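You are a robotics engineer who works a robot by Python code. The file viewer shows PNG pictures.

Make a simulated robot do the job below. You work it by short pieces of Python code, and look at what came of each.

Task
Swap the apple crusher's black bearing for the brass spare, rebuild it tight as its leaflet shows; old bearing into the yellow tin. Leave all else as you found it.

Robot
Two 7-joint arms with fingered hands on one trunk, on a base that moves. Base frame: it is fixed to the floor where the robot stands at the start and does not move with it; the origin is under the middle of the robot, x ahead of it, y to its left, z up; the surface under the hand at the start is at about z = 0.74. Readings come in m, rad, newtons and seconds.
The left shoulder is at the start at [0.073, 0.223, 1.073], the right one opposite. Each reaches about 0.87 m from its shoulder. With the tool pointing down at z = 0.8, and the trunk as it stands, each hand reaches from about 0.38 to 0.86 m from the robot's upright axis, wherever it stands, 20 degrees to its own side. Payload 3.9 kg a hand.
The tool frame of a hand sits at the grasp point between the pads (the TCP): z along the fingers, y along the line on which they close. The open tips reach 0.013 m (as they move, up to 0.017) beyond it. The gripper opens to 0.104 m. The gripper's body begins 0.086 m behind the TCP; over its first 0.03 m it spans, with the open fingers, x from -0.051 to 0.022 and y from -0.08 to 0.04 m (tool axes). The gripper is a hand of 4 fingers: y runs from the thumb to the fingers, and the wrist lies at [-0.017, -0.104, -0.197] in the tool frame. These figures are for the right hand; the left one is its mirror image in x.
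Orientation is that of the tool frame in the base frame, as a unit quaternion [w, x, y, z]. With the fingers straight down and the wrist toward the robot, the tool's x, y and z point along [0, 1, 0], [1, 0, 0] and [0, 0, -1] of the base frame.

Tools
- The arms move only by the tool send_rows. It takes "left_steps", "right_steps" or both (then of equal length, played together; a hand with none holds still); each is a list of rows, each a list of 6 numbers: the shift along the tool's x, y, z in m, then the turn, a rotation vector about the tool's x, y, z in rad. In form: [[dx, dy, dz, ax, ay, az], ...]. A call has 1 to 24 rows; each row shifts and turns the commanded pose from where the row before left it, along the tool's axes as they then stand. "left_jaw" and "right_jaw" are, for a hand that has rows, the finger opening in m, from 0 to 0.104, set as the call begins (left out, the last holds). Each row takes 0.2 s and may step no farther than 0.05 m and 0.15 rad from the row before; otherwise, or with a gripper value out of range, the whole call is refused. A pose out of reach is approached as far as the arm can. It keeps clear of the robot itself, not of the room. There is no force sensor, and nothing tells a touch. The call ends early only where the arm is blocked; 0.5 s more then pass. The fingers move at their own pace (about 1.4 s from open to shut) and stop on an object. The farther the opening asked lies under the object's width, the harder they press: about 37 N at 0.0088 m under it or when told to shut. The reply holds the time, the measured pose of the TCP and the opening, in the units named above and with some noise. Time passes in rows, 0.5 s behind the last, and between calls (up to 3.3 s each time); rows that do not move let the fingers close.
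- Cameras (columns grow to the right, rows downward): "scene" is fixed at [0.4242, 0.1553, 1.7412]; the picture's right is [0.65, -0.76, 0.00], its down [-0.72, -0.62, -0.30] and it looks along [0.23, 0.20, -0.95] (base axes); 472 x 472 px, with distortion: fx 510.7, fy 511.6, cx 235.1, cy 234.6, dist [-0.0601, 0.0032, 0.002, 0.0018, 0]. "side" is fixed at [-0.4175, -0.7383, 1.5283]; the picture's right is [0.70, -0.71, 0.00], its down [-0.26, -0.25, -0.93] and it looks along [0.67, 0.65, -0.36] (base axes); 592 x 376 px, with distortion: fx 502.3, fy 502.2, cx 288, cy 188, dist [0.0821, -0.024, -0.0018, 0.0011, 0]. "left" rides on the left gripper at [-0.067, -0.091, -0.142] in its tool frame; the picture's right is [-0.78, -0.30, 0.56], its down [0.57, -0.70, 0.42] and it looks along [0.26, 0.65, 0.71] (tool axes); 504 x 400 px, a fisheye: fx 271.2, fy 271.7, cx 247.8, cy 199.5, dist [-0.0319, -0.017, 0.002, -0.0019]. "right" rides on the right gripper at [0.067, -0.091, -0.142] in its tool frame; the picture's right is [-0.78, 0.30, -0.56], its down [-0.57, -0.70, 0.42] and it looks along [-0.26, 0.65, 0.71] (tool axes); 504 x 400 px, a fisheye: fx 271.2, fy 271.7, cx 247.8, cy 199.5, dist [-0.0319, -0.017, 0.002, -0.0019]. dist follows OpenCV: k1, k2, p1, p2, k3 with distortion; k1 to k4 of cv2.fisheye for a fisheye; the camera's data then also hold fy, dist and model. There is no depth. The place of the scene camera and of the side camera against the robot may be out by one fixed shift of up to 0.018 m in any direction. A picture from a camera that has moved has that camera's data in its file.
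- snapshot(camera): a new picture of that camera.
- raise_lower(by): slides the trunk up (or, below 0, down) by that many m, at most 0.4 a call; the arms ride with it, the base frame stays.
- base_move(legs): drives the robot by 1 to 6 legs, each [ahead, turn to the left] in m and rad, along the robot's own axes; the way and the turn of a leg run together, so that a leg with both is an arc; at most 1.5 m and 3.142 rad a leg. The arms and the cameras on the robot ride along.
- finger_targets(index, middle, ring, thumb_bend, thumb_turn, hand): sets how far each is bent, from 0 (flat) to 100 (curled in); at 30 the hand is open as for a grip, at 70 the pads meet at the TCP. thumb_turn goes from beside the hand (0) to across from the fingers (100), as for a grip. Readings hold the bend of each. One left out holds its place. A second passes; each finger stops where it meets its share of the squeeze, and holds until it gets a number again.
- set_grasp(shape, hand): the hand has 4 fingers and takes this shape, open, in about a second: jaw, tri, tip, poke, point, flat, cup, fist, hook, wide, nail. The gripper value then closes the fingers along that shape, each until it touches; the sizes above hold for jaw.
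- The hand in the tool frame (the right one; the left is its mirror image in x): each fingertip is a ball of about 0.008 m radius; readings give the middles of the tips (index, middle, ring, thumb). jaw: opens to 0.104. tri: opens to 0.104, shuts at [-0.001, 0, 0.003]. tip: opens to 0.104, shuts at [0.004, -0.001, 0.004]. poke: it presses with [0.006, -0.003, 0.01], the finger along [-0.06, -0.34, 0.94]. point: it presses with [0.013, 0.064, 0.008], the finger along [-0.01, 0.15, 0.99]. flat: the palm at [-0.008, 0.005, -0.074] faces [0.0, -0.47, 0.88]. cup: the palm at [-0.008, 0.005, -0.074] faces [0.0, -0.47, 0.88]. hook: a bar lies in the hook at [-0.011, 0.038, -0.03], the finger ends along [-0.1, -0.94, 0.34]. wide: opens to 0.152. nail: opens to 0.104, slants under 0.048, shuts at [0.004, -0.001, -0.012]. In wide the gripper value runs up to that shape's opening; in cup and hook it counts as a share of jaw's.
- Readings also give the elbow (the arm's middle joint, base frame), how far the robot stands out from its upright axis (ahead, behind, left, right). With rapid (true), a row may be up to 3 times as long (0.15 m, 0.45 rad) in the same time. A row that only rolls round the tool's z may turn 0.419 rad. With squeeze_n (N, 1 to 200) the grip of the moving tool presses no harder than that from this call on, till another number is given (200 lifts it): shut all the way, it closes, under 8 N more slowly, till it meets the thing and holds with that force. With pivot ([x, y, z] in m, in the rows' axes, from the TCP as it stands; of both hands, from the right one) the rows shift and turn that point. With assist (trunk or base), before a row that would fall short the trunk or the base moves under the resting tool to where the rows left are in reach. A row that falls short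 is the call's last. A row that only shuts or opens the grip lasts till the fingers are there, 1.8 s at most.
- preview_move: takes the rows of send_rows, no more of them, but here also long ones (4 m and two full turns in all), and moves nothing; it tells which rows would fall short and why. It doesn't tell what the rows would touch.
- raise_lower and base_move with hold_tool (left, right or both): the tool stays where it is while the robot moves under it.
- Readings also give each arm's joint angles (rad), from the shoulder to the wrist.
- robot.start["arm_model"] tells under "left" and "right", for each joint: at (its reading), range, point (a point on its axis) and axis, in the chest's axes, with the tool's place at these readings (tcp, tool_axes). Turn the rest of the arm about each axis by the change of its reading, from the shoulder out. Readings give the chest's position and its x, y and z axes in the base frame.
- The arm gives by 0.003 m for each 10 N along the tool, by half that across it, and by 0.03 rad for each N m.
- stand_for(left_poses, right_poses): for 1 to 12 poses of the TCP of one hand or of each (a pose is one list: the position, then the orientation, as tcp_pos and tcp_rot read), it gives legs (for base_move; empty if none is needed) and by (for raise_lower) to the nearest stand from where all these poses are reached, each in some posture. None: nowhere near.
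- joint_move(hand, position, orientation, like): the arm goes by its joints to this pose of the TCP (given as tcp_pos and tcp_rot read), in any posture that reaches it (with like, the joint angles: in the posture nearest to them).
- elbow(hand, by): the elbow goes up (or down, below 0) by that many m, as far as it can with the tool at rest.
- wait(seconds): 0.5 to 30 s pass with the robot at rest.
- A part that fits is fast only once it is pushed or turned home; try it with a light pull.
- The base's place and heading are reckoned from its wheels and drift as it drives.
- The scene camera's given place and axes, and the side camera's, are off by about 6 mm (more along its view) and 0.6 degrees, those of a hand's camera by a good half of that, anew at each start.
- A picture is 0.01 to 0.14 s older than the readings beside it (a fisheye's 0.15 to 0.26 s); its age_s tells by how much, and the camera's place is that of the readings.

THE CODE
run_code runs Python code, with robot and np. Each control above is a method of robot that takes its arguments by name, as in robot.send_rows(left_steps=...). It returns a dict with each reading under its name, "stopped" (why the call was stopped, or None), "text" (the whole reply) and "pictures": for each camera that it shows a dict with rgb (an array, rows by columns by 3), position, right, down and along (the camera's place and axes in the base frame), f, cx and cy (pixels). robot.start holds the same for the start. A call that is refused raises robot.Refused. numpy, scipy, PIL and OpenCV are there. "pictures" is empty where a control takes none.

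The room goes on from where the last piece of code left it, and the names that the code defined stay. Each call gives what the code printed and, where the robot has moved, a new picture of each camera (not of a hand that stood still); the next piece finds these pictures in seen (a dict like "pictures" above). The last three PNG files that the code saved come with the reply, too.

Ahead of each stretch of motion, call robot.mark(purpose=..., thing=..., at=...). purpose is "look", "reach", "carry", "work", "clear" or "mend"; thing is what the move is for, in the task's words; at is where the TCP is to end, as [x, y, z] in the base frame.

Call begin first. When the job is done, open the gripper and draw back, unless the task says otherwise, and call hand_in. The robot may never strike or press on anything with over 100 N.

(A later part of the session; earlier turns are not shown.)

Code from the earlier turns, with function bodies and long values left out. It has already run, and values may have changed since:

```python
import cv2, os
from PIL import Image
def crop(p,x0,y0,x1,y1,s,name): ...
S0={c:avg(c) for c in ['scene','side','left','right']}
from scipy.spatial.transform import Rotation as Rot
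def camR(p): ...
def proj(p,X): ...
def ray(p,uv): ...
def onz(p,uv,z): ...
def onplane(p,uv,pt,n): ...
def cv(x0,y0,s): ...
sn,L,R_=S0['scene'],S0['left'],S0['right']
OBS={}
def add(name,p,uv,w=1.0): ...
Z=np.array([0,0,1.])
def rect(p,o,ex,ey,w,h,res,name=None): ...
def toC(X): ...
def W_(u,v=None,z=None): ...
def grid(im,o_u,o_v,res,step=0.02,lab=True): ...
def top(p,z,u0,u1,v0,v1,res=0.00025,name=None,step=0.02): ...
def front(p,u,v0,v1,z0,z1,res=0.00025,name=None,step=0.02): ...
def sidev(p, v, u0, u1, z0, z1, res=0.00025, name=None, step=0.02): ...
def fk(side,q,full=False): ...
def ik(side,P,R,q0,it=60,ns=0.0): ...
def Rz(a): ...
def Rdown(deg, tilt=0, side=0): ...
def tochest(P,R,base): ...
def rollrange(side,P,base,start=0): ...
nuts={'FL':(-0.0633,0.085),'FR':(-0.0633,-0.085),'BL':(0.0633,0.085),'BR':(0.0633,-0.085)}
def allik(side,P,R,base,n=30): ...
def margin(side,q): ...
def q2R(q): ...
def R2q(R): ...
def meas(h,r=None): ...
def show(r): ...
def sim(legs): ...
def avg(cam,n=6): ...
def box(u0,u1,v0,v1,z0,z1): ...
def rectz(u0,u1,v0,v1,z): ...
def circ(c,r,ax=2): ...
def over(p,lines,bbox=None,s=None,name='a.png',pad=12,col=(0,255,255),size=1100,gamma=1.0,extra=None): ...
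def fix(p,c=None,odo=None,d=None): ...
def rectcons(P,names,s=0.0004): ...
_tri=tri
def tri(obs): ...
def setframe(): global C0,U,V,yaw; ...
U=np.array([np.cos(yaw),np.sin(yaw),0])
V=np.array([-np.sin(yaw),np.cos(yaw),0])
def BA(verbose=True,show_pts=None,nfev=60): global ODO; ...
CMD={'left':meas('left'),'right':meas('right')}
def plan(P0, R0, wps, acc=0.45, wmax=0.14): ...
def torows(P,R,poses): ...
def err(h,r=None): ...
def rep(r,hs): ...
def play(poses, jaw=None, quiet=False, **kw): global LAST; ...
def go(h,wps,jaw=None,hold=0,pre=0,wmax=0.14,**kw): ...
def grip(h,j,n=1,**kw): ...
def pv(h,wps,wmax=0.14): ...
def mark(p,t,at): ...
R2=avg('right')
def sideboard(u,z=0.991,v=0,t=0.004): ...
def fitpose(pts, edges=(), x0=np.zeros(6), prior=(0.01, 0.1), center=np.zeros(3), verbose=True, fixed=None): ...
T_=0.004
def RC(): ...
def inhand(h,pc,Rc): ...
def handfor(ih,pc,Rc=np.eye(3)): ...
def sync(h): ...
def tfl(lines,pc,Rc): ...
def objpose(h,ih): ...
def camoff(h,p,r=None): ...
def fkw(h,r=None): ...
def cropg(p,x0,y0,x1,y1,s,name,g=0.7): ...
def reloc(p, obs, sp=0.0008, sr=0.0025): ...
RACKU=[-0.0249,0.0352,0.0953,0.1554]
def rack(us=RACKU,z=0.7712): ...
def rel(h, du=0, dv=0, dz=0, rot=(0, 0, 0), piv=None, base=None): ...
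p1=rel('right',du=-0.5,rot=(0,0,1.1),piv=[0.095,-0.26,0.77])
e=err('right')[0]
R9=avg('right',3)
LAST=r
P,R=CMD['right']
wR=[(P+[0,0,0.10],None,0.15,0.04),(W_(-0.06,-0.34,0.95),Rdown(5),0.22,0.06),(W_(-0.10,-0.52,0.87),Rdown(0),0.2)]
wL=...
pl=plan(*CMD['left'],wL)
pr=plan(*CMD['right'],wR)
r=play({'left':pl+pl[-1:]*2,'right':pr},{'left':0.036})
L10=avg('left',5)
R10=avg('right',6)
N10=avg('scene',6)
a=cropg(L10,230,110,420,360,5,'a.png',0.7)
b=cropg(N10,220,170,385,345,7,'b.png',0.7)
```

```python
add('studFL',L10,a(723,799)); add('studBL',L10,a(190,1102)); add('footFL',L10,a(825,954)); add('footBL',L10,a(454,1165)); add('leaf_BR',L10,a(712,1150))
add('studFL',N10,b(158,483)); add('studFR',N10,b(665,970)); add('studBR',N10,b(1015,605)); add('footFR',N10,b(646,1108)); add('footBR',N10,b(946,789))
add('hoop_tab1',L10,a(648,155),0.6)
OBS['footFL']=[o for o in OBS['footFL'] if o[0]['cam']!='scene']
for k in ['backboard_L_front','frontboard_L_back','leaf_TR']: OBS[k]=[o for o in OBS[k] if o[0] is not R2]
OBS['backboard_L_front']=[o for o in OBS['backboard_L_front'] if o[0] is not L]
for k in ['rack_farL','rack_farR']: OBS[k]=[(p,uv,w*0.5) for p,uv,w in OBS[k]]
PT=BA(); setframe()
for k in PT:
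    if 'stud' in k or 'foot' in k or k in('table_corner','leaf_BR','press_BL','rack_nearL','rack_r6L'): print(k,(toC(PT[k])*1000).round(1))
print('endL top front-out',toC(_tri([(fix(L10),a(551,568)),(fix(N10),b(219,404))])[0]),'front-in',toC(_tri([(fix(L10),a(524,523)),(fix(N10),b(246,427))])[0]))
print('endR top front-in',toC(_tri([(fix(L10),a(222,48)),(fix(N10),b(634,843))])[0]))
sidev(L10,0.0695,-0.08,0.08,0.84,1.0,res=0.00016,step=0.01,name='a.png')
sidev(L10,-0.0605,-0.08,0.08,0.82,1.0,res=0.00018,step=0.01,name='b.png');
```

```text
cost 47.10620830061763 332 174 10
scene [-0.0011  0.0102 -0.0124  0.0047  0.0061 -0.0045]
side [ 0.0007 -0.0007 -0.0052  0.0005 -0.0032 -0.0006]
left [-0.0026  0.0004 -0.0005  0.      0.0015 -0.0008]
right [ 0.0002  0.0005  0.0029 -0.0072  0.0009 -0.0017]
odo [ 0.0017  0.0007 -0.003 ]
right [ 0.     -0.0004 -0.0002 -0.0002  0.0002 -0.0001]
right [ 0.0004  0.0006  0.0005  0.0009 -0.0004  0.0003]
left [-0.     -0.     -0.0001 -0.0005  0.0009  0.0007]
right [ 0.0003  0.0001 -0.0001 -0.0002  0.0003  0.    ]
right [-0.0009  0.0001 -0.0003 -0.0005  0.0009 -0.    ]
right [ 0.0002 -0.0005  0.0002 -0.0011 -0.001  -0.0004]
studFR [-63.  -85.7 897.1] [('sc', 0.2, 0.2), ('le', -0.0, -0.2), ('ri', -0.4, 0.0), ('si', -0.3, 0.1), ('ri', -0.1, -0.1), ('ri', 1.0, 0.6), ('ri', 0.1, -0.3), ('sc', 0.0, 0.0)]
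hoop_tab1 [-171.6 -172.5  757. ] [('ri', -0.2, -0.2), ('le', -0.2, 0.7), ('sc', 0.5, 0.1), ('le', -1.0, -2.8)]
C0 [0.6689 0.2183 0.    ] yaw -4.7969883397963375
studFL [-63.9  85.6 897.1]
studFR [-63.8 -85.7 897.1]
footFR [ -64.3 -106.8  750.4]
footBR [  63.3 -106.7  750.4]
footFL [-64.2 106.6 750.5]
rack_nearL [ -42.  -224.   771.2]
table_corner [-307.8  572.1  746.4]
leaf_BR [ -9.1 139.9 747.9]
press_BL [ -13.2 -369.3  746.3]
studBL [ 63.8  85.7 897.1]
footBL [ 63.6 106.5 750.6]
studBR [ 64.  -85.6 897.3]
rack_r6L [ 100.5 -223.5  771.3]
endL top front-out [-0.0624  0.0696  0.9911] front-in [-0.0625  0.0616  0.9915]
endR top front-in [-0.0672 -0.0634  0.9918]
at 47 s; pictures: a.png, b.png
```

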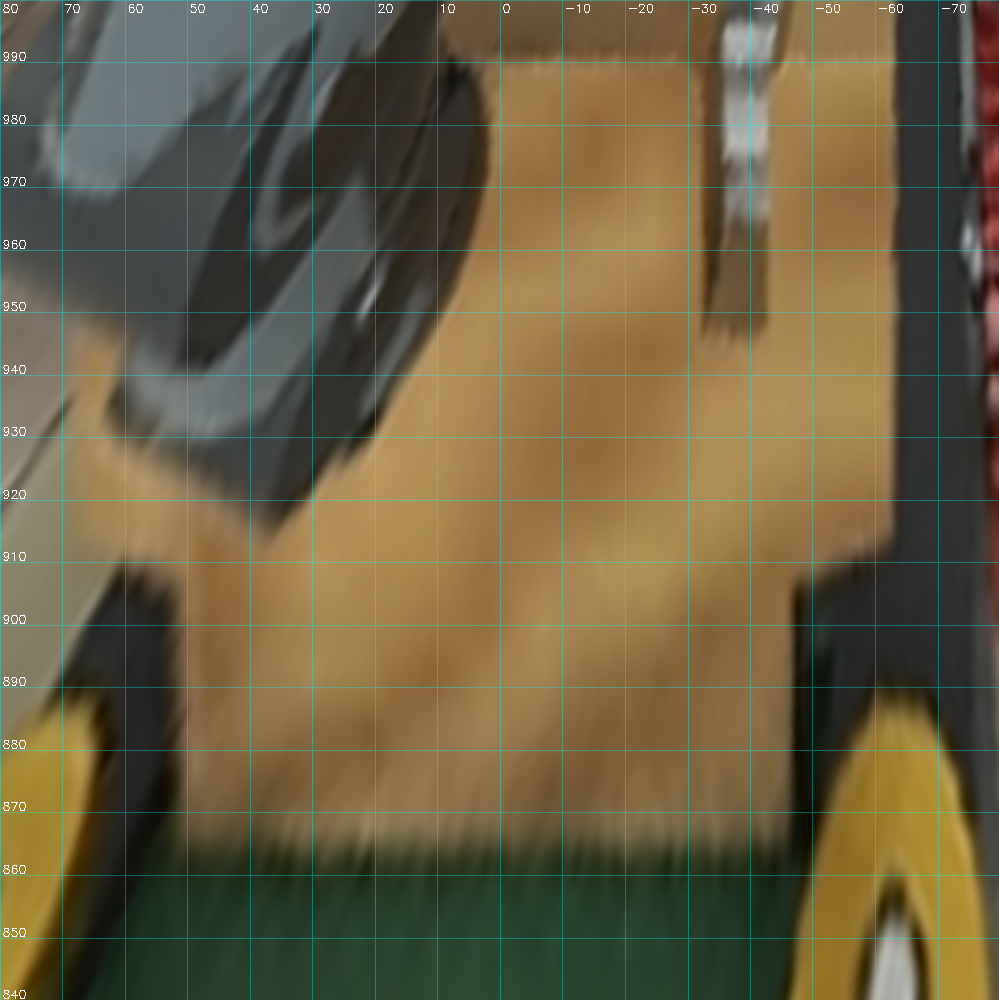

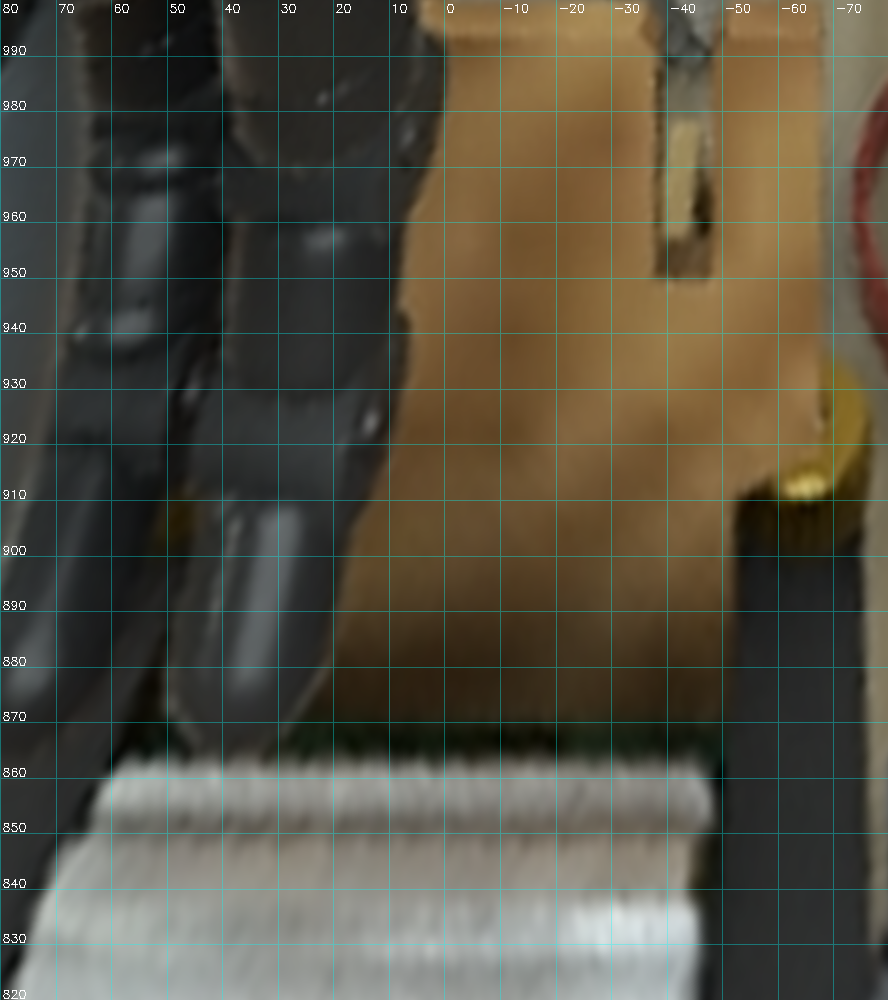

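```python
sync('left')
r=go('left',[(W_(0.002,0.0635,1.0),Rdown(-90),0.1,0.008),(W_(0.002,0.0635,0.972),None,0.1)])
r=grip('left',0.0,squeeze_n=22); print(r['left_fingertips'],r['left_bend'])
mark('carry','left end board of the hopper',W_(0.038,-0.26,0.875))
r=go('left',[(*rel('left',dz=8),0.03)])
if err('left')[0][2]>-3.5:
    r=go('left',[(*rel('left',dz=52),0.08)],hold=2)
L11=avg('left',4); N11=avg('scene',4)
a=cropg(L11,220,130,420,380,5,'a.png',0.7); b=cropg(N11,220,170,385,345,7,'b.png',0.7)
```

```text
left t=48.1 C=[  2.8  61.8 972.3] roll=-89.9 err mm=[ 0.8 -1.7  0.3] deg=[-0.   0.2  0.1] open=0.0359 q=[ 0.98  0.93 -0.42  1.68  1.87 -1.72 -0.81] 
left t=50.9 C=[  2.9  62.3 972. ] roll=-89.9 err mm=[ 0.9 -1.2  0. ] deg=[-0.   0.2  0.1] open=0.0037 q=[ 0.98  0.93 -0.42  1.68  1.87 -1.72 -0.81] 
[[-0.0065, 0.0084, 0.0037], [0.0116, 0.0082, 0.0032], [0.0298, -0.0065, -0.0638], [-0.0005, -0.0118, 0.0014]] [70.0, 70.0, 100.0, 67.0, 100.0]
left t=51.7 C=[  2.8  61.1 980.9] roll=-89.9 err mm=[ 0.8 -2.4  0.9] deg=[0.1 0.2 0.1] open=0.0037 q=[ 0.99  0.93 -0.41  1.67  1.88 -1.73 -0.8 ] 
left t=53.1 C=[   3.    60.3 1032.7] roll=-89.8 err mm=[ 1.  -3.2  0.7] deg=[-0.   0.2  0.2] open=0.0037 q=[ 1.1   0.92 -0.39  1.62  1.92 -1.8  -0.74]
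at 53 s; pictures: scene, left, side, a.png, b.png
```

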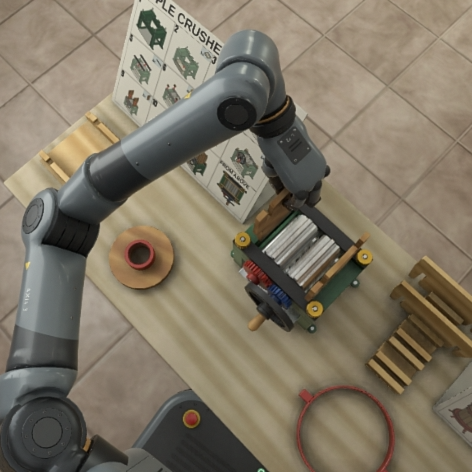

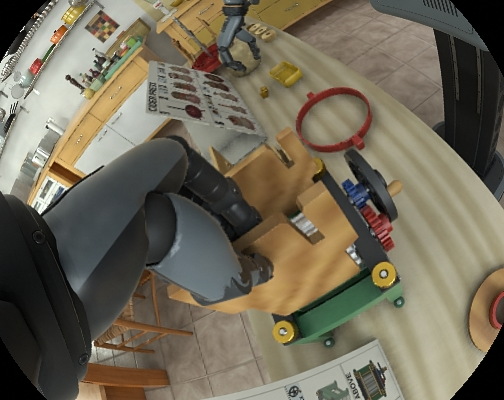

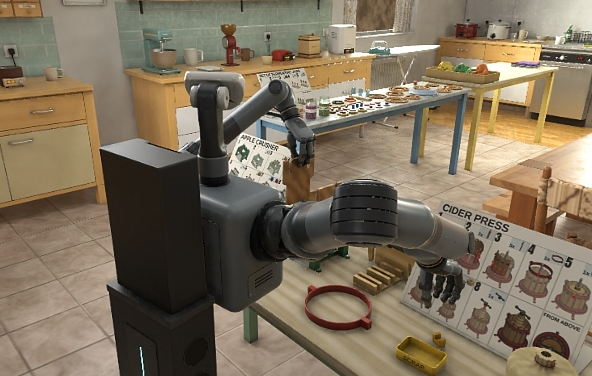

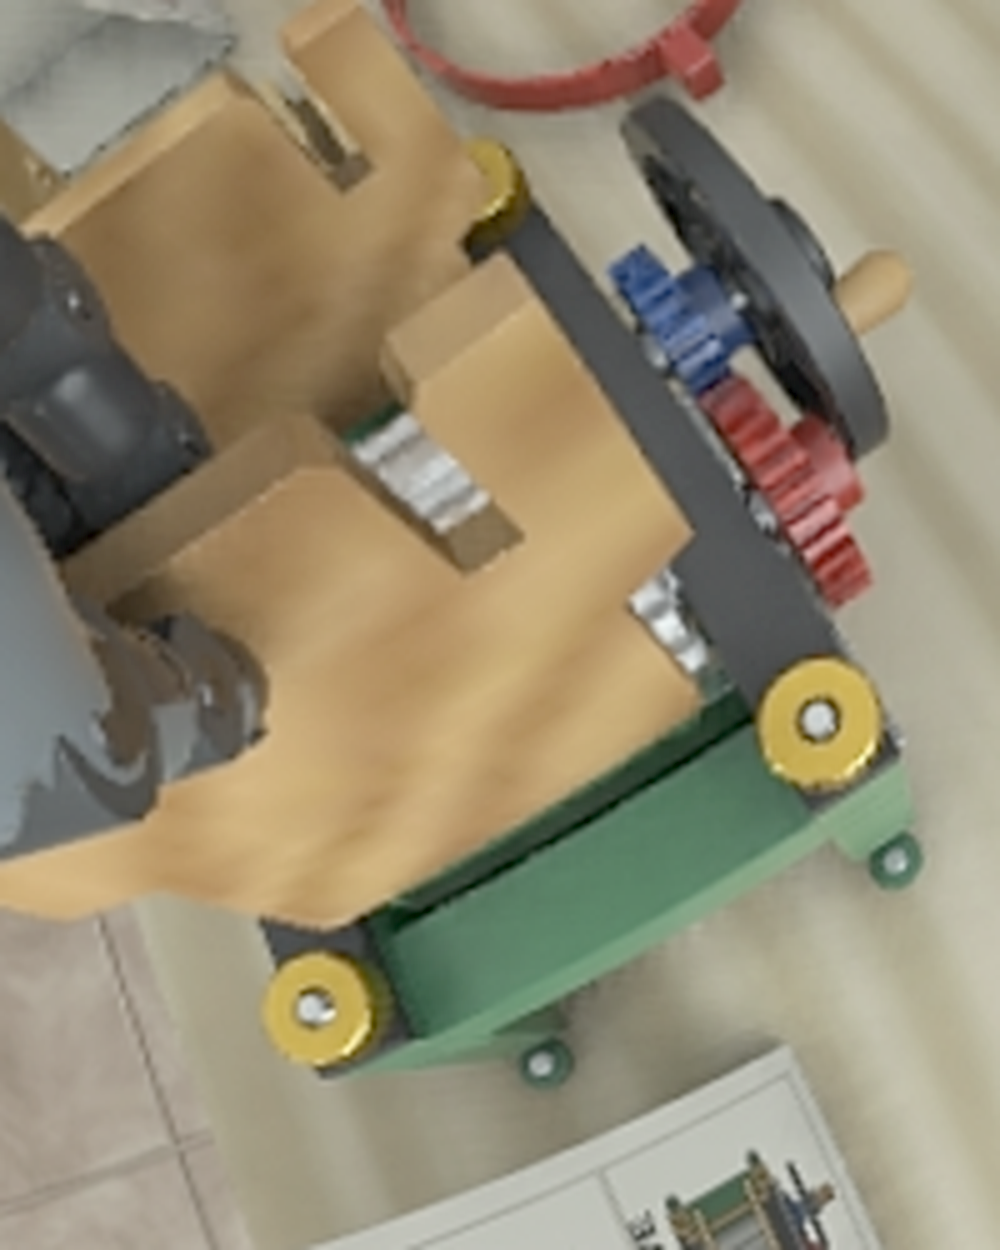

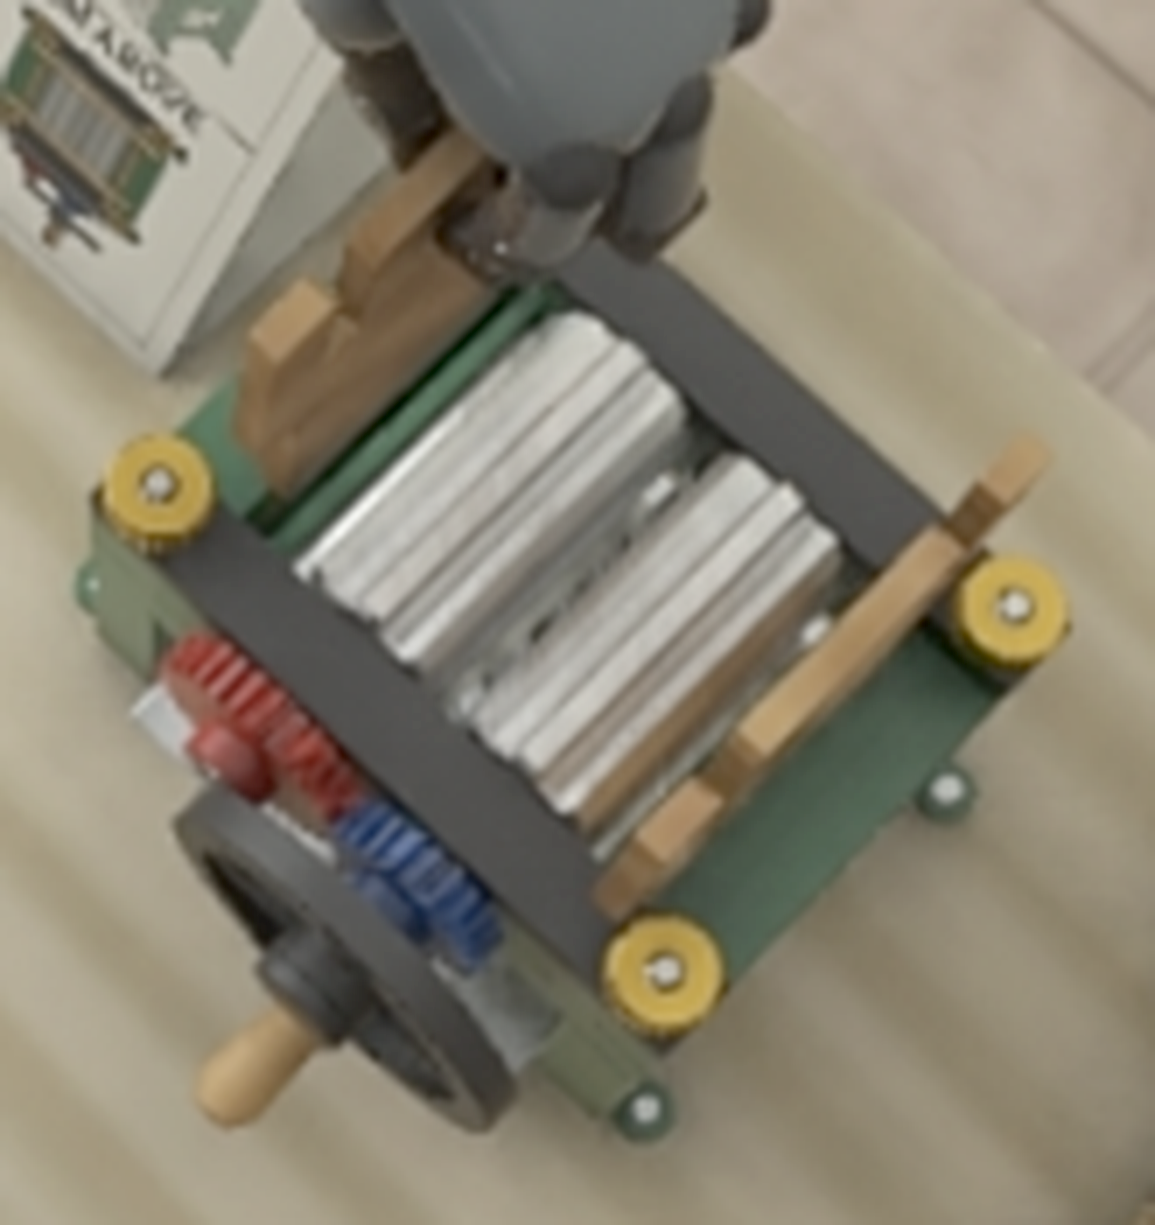

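```python
SZ=0.8971; SU=0.0639; SV=0.0857
st={k:[np.sign(u)*SU,np.sign(v)*SV,SZ] for k,(u,v) in nuts.items()}; ft={k:[np.sign(u)*SU,np.sign(v)*0.1067,0.7505] for k,(u,v) in nuts.items()}
reloc(L11,[(a(819,718),st['FL']),(a(314,1008),st['BL']),(a(896,860),ft['FL']),(a(540,1064),ft['BL']),(a(789,1046),toC(PT['leaf_BR']))],sp=0.002,sr=0.002)
print('cam read delta',(toC(L11['position'])-toC(L10['position']))*1000,'vision delta',(toC(fix(L11)['position'])-toC(fix(L10)['position']))*1000)
print(camoff('left',L11)[0])
for nm,uv,uvs in [('top front-out',(534,301),(250,333)),('top front-in',(501,253),(276,360)),('shoulder out',(694,536),(232,436))]:
    X,e=_tri([(fix(L11),a(*uv)),(fix(N11),b(*uvs))]); print(nm,toC(X)*1000,e)
sidev(L11,0.068,-0.08,0.08,0.88,1.06,res=0.00018,step=0.01,name='a.png')
top(N11,0.864,-0.08,0.08,-0.11,0.11,res=0.00018,step=0.01,name='b.png')
top(L11,0.864,-0.08,0.08,0.0,0.11,res=0.00015,step=0.01,name='c.png');
```

```text
reloc [-0.0003 -0.0017 -0.     -0.0005 -0.0001  0.0004] [ 0.1  0.  -0.2 -0.   0.1  0.1  0.2  0.2 -0.1 -0.4]
cam read delta [ 8.3072 -4.5211 20.9   ] vision delta [ 7.5783 -5.7698 21.7266]
[-0.0674 -0.0902 -0.143 ]
top front-out [ -61.2763   62.9667 1051.5277] [-0.0384  0.0106 -0.0868  0.0516]
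top front-in [ -61.3151   54.9527 1051.6383] [ 0.0643 -0.0189  0.1401 -0.0862]
shoulder out [-61.3251  65.7934 974.0776] [-0.1577  0.0265 -0.2799  0.1318]
at 53 s; pictures: a.png, b.png, c.png
```

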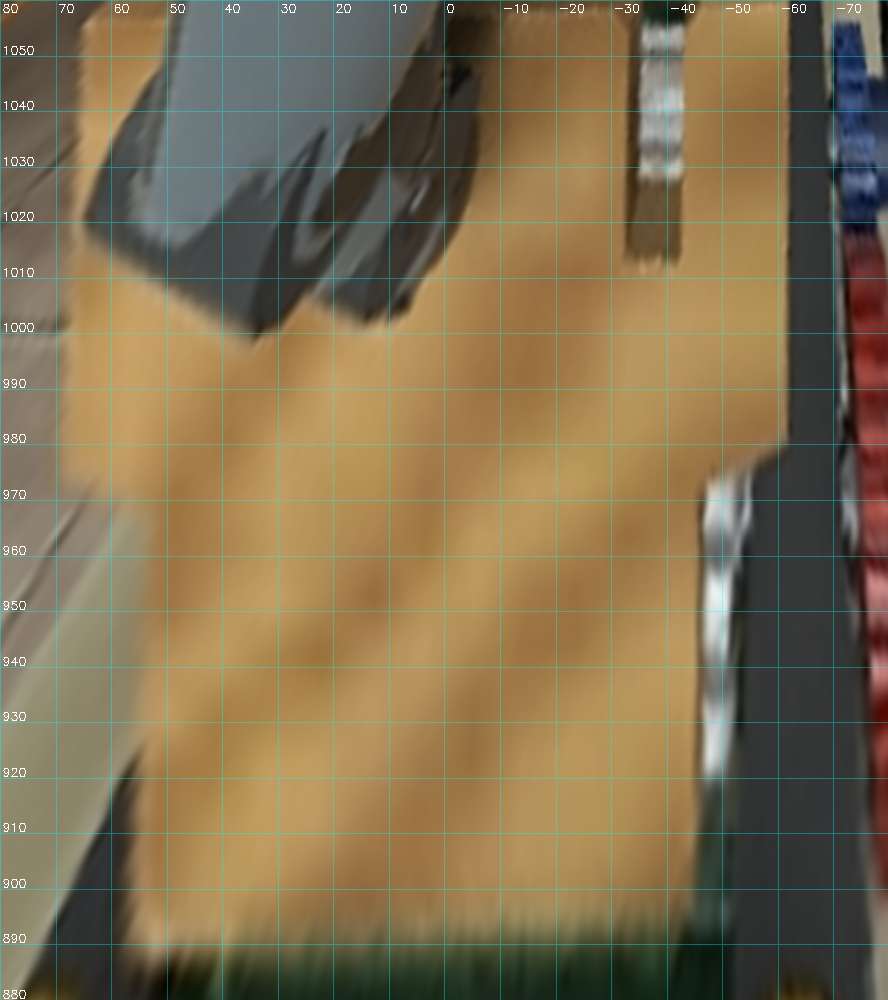

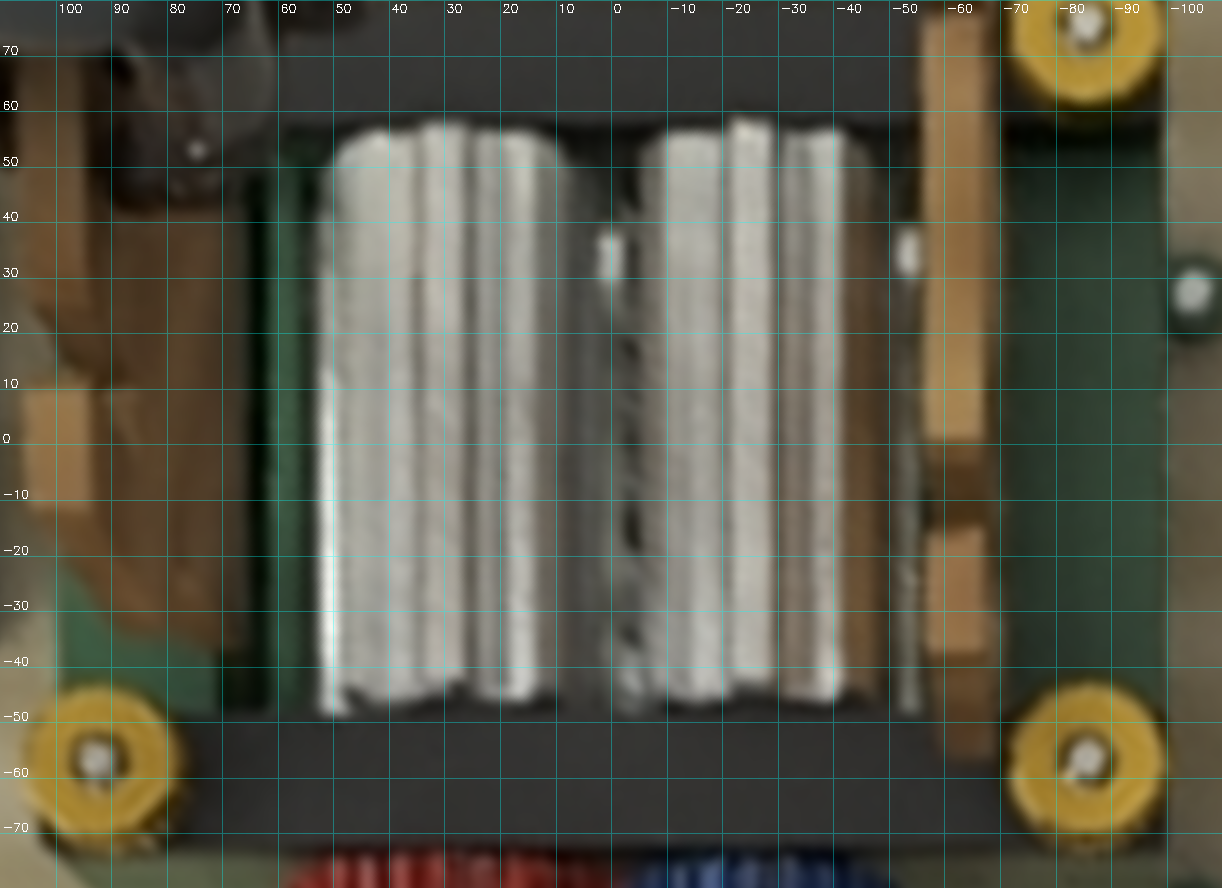

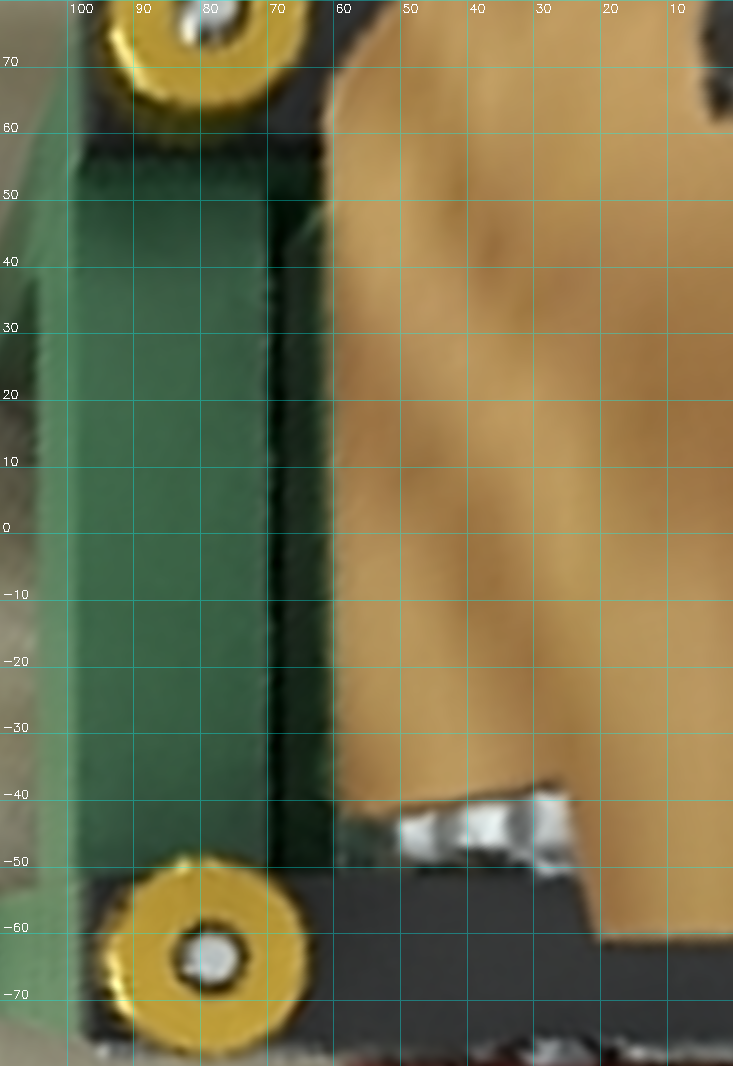

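```python
MOUNT={'left':[],'right':[]}
for h in('left','right'): MOUNT[h].append(camoff(h,S0[h],robot.start))
MOUNT['left'].append(camoff('left',L11))
_avg=avg
def snap(cam,n=4):
    p=_avg(cam,n)
    if cam in MOUNT:
        o,Rm=camoff(cam,p)
        if p.get('t')!=LAST['time_s'] and not any(np.allclose(o,m[0],atol=1e-6) for m in MOUNT[cam]): MOUNT[cam].append((o,Rm))
        om=np.mean([m[0] for m in MOUNT[cam]],0); Rmm=Rot.from_matrix([m[1] for m in MOUNT[cam]]).mean().as_matrix()
        P,R=meas(cam); p['raw']=(p['position'].copy(),camR(p)); p['tcp']=(P,R)
        p['position']=P+R@(0.75*om+0.25*o)
        Rc=Rot.from_matrix([Rmm,Rm]).mean([0.6,0.4]).as_matrix()@R.T
        p['right'],p['down'],p['along']=Rc; p.pop('_R',None)
    return p
for o in [[0.0654,-0.0903,-0.1436],[0.0641,-0.0897,-0.1425],[0.0653,-0.0898,-0.1436]]: MOUNT['right'].append((np.array(o),MOUNT['right'][0][1]))
MOUNT['left'].append((np.array([-0.0685,-0.0896,-0.1436]),MOUNT['left'][0][1]))
EW=0.0645; ET=0.049
def endboard(H=0.15,t=0.004):
    prof=[(-EW,0),(-0.0447,0),(-0.0447,-0.045),(-0.0343,-0.045),(-0.0343,0),(0.0343,0),(0.0343,-0.045),(0.0447,-0.045),(0.0447,0),(EW,0),(EW,-0.0775),(ET,-0.0845),(ET,-H),(-ET,-H),(-ET,-0.0845),(-EW,-0.0775),(-EW,0)]
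    o=[]
    for dv in(-t,t):
        for i in range(len(prof)-1): o.append(np.linspace([prof[i][0],dv,prof[i][1]],[prof[i+1][0],dv,prof[i+1][1]],6))
    return o
for H in (0.14,0.145,0.15,0.155):
    pts=[(L11,a(534,301),[-EW,T_,0]),(L11,a(501,253),[-EW,-T_,0]),(N11,b(250,333),[-EW,T_,0]),(N11,b(276,360),[-EW,-T_,0]),(L11,a(694,536),[-EW,T_,-0.0775]),(N11,b(232,436),[-EW,T_,-0.0775]),(L11,a(700,706),[-ET,T_,-H]),(N11,b(283,497),[-ET,-T_,-H]),(L11,a(338,927),[ET,T_,-H]),(L11,a(68,919),[EW,T_,-0.0775])]
    edges=[(L11,a(150,588),[-EW,T_,0],[EW,T_,0]),(L11,a(480,838),[-ET,T_,-H],[ET,T_,-H]),(N11,b(490,297),[-ET,-T_,-H],[ET,-T_,-H]),(N11,b(470,186),[-EW,-T_,0],[EW,-T_,0])]
    print(H); pc,Rc=fitpose(pts,edges,center=[0.003,0.062,1.051])
```

```text
0.14
pos [   3.6   59.1 1048.9] rot deg [3.15 0.44 1.01] sd [0.1 0.3 0.3] [0.1 0.1 0.2] res [-0.2  0.6  0.1  1.3  0.5  0.8  0.8  0.7  0.8  0.9 -0.6  0.4  1.  -3.1 -0.8 -1.5 -4.8  0.2  3.6  0.4  1.7  0.7 -2.4 -0.7]
0.145
pos [   3.5   59.5 1049.6] rot deg [2.67 0.17 1.09] sd [0.1 0.3 0.3] [0.1 0.1 0.2] res [-0.   0.5  0.2  1.2  0.3  0.7  0.6  0.5  0.3  0.6 -0.3  0.4  1.1 -2.4 -0.4 -0.7 -3.6  0.2  2.7  0.2  1.8  0.1 -1.6 -1.1]
0.15
pos [   3.4   59.8 1050.3] rot deg [ 2.21 -0.09  1.17] sd [0.1 0.3 0.3] [0.1 0.1 0.2] res [ 0.1  0.5  0.2  1.1  0.2  0.5  0.5  0.3 -0.3  0.3 -0.1  0.4  1.2 -1.7 -0.   0.  -2.6  0.3  1.8  0.1  1.9 -0.5 -0.9 -1.4]
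0.155
pos [   3.3   60.2 1051. ] rot deg [ 1.79 -0.34  1.25] sd [0.1 0.3 0.3] [0.1 0.1 0.2] res [ 0.3  0.4  0.3  1.  -0.   0.3  0.3  0.2 -0.8  0.1  0.2  0.3  1.2 -1.   0.4  0.8 -1.5  0.4  1.1 -0.   1.9 -1.1 -0.2 -1.7]
at 53 s; pictures: none, as the robot has not moved
```

```python
EH=0.158; H=EH
pts=[(L11,a(534,301),[-EW,T_,0]),(L11,a(501,253),[-EW,-T_,0]),(N11,b(250,333),[-EW,T_,0]),(N11,b(276,360),[-EW,-T_,0]),(L11,a(694,536),[-EW,T_,-0.0775]),(N11,b(232,436),[-EW,T_,-0.0775]),(L11,a(68,919),[EW,T_,-0.0775])]
edges=[(L11,a(150,588),[-EW,T_,0],[EW,T_,0]),(L11,a(680,718),[-ET,T_,-H],[ET,T_,-H]),(L11,a(400,897),[-ET,T_,-H],[ET,T_,-H]),(N11,b(490,297),[-ET,-T_,-H],[ET,-T_,-H]),(N11,b(310,476),[-ET,-T_,-H],[ET,-T_,-H])]
pc,Rc=fitpose(pts,edges,center=[0.003,0.062,1.051])
IH=inhand('left',pc,Rc); print(IH[0])
over(L11,tfl(endboard(EH),pc,Rc),name='a.png')
Q=Rz(np.radians(90))
sync('left')
w=[(*handfor(IH,[0.003,0.058,1.185]),0.2,0.04),(*handfor(IH,[0.02,-0.16,1.19],Rz(np.radians(55))),0.22,0.06),(*handfor(IH,[RACKU[1]-0.006,-0.262,1.07],Q),0.2,0.05),(*handfor(IH,[RACKU[1],-0.262,0.7712+EH+0.007],Q),0.15)]
pv('left',w)
```

```text
pos [   3.2   61.3 1052.1] rot deg [ 1.39 -0.27  1.64] sd [0.1 0.3 0.4] [0.1 0.2 0.2] res [ 0.4  0.2  0.3  0.7 -0.4 -0.2 -0.1 -0.4 -0.7 -0.4  0.   0.2  0.9  0.8  1.5 -0.4  0.4 -0.2  0.4]
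[ 0.0001 -0.001  -0.0194]
a.png left cv(155,168,5)
20 rows: every row is in reach
left fingertips at the last pose, as now bent (base frame): [[0.689, -0.052, 0.913], [0.691, -0.034, 0.913], [0.679, -0.013, 0.98], [0.67, -0.043, 0.914]]
at 53 s; pictures: scene, side, a.png
```

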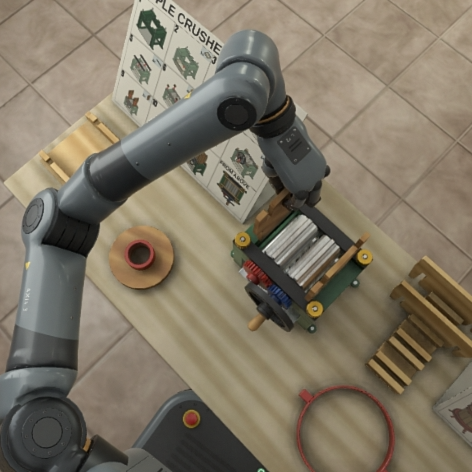

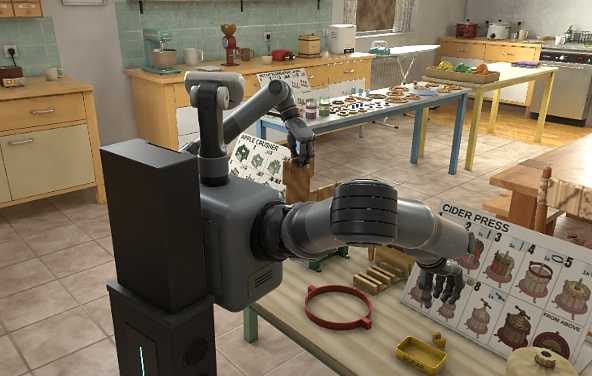

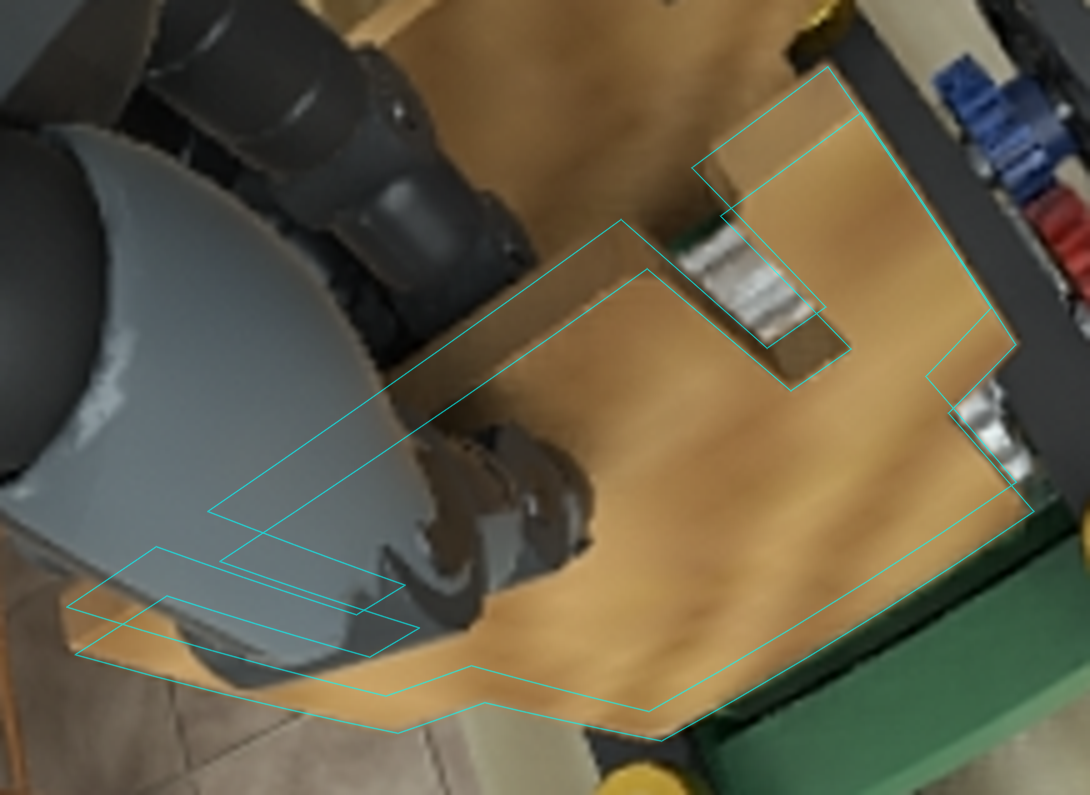

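```python
r=go('left',w,hold=2)
def topg(p,z,u0,u1,v0,v1,name,res=0.00015,g=0.6,step=0.01,lines=None):
    im=top(p,z,u0,u1,v0,v1,res=res,step=step); im=(255*(im/255.)**g).astype(np.uint8)
    if lines:
        for l in lines: cv2.polylines(im,[np.round(np.c_[(v1-l[:,1])/res,(u1-l[:,0])/res]*16).astype(np.int32)],False,(255,0,255),1,cv2.LINE_AA,4)
    Image.fromarray(im).save(name)
L12=snap('left'); R12=snap('right'); N12=snap('scene')
bl=tfl(endboard(EH),*objpose('left',IH))
over(L12,bl,extra=rack(),name='a.png',pad=30,gamma=0.7); over(R12,bl,extra=rack(),bbox=(10,0,160,145),name='b.png',gamma=0.6); over(N12,bl,extra=rack(),bbox=(360,270,472,400),name='c.png',gamma=0.7);
```

```text
left t=58.1 C=[  35.1 -260.7  916.7] roll=-1.8 err mm=[-1.5  1.6 -0.1] deg=[-0.2 -0.  -0.4] open=0.0037 q=[ 1.57  0.44 -1.36  1.79  0.92 -1.43  1.55] 
a.png left cv(137,146,4)
b.png right cv(10,0,7)
c.png scene cv(360,270,8)
at 58 s; pictures: scene, left, side, a.png, b.png, c.png
```

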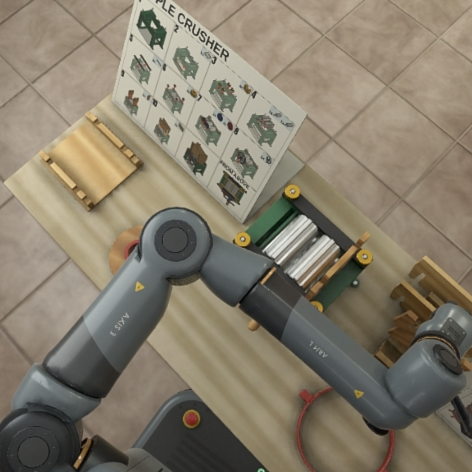

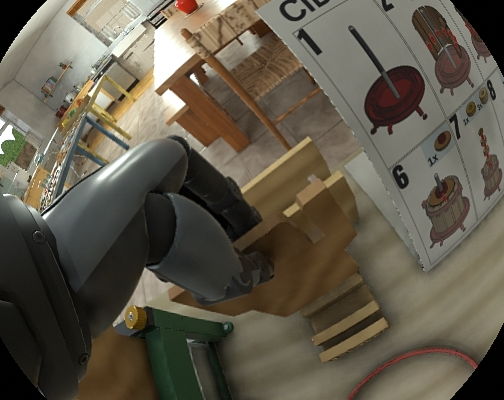

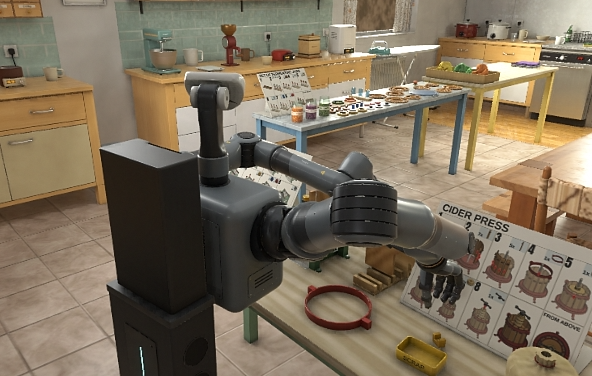

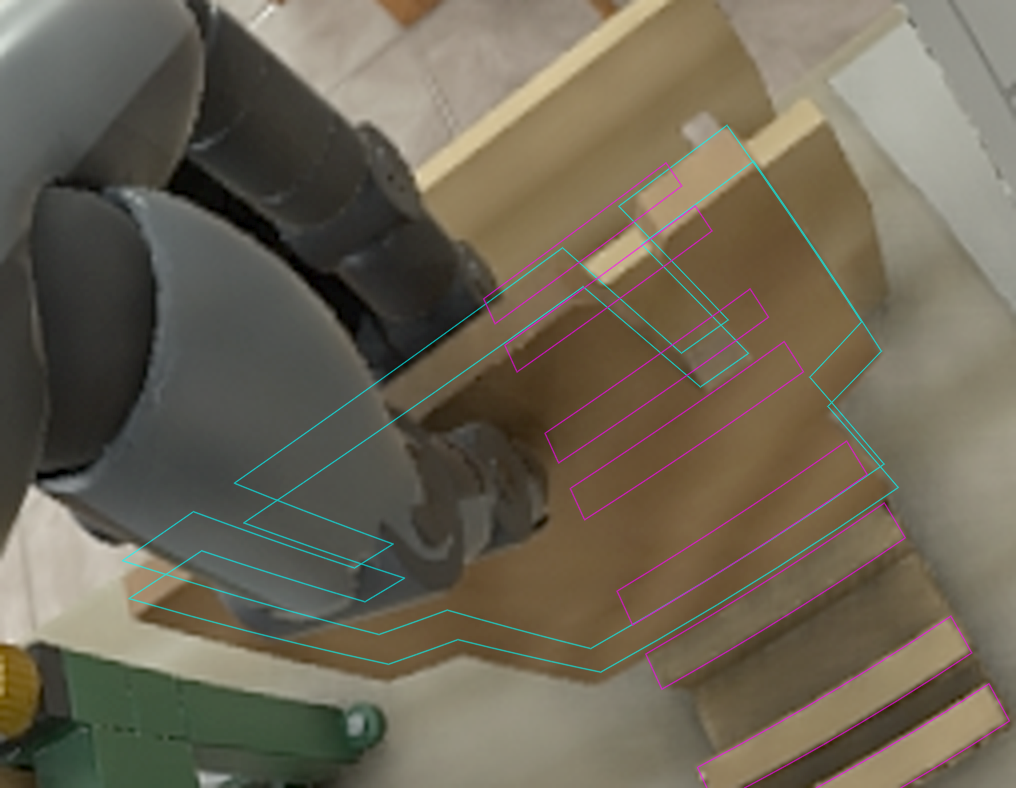

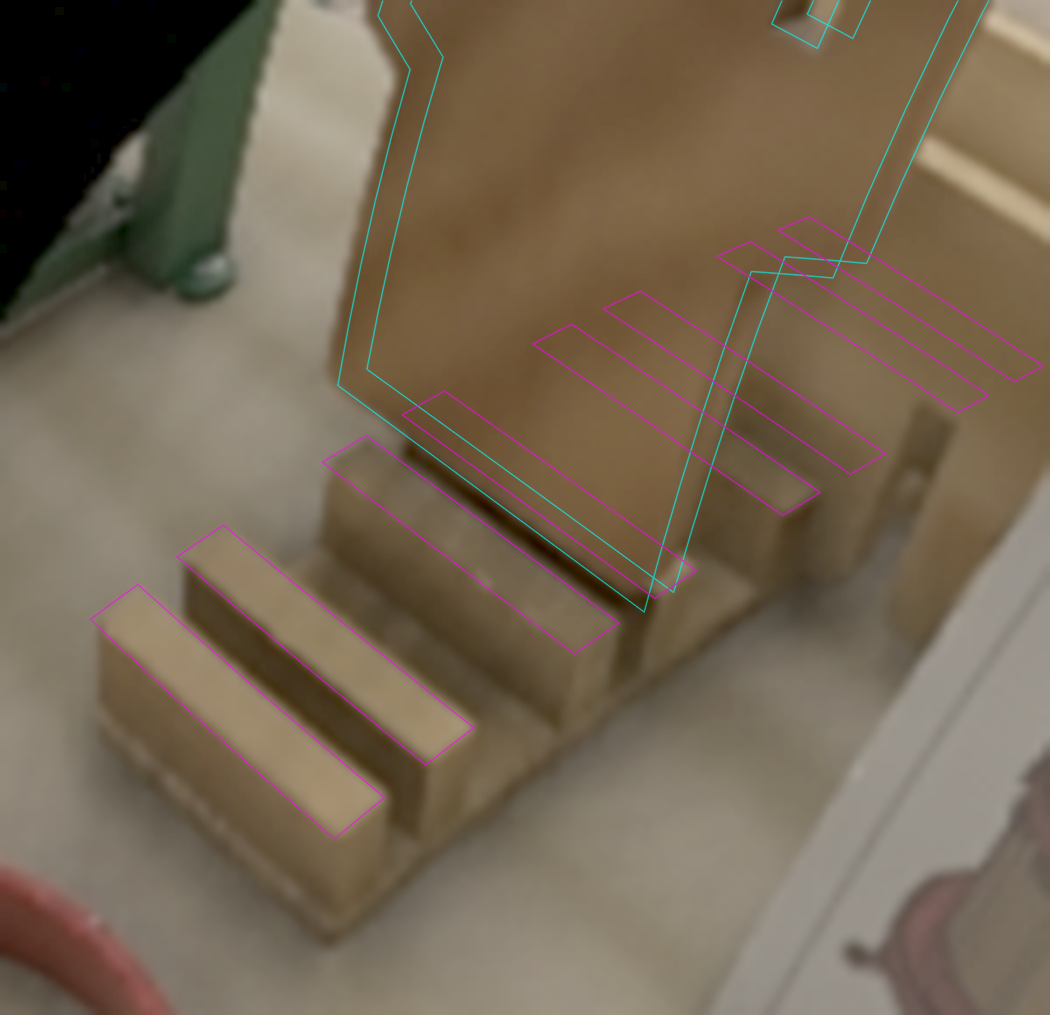

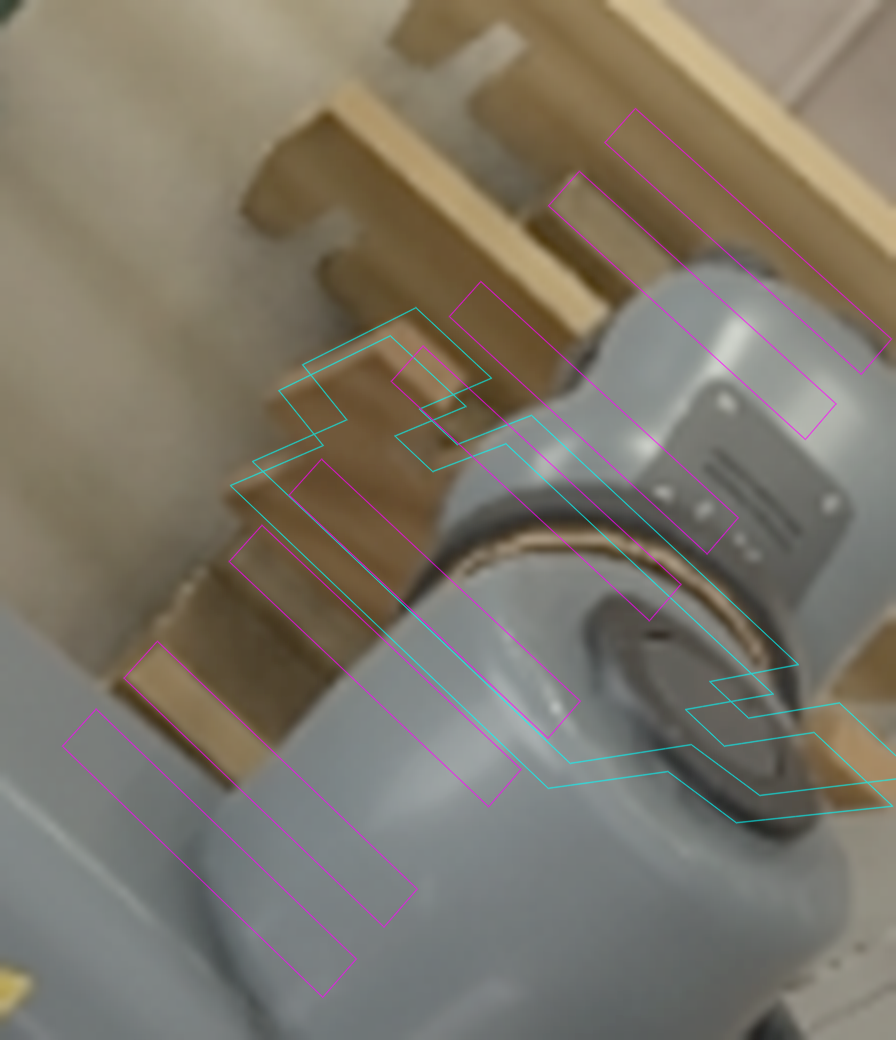

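```python
a=cropg(L12,270,220,400,370,8,'a.png',0.55); b=cropg(R12,15,35,135,140,9,'b.png',0.55)
```

```text
at 58 s; pictures: a.png, b.png
```

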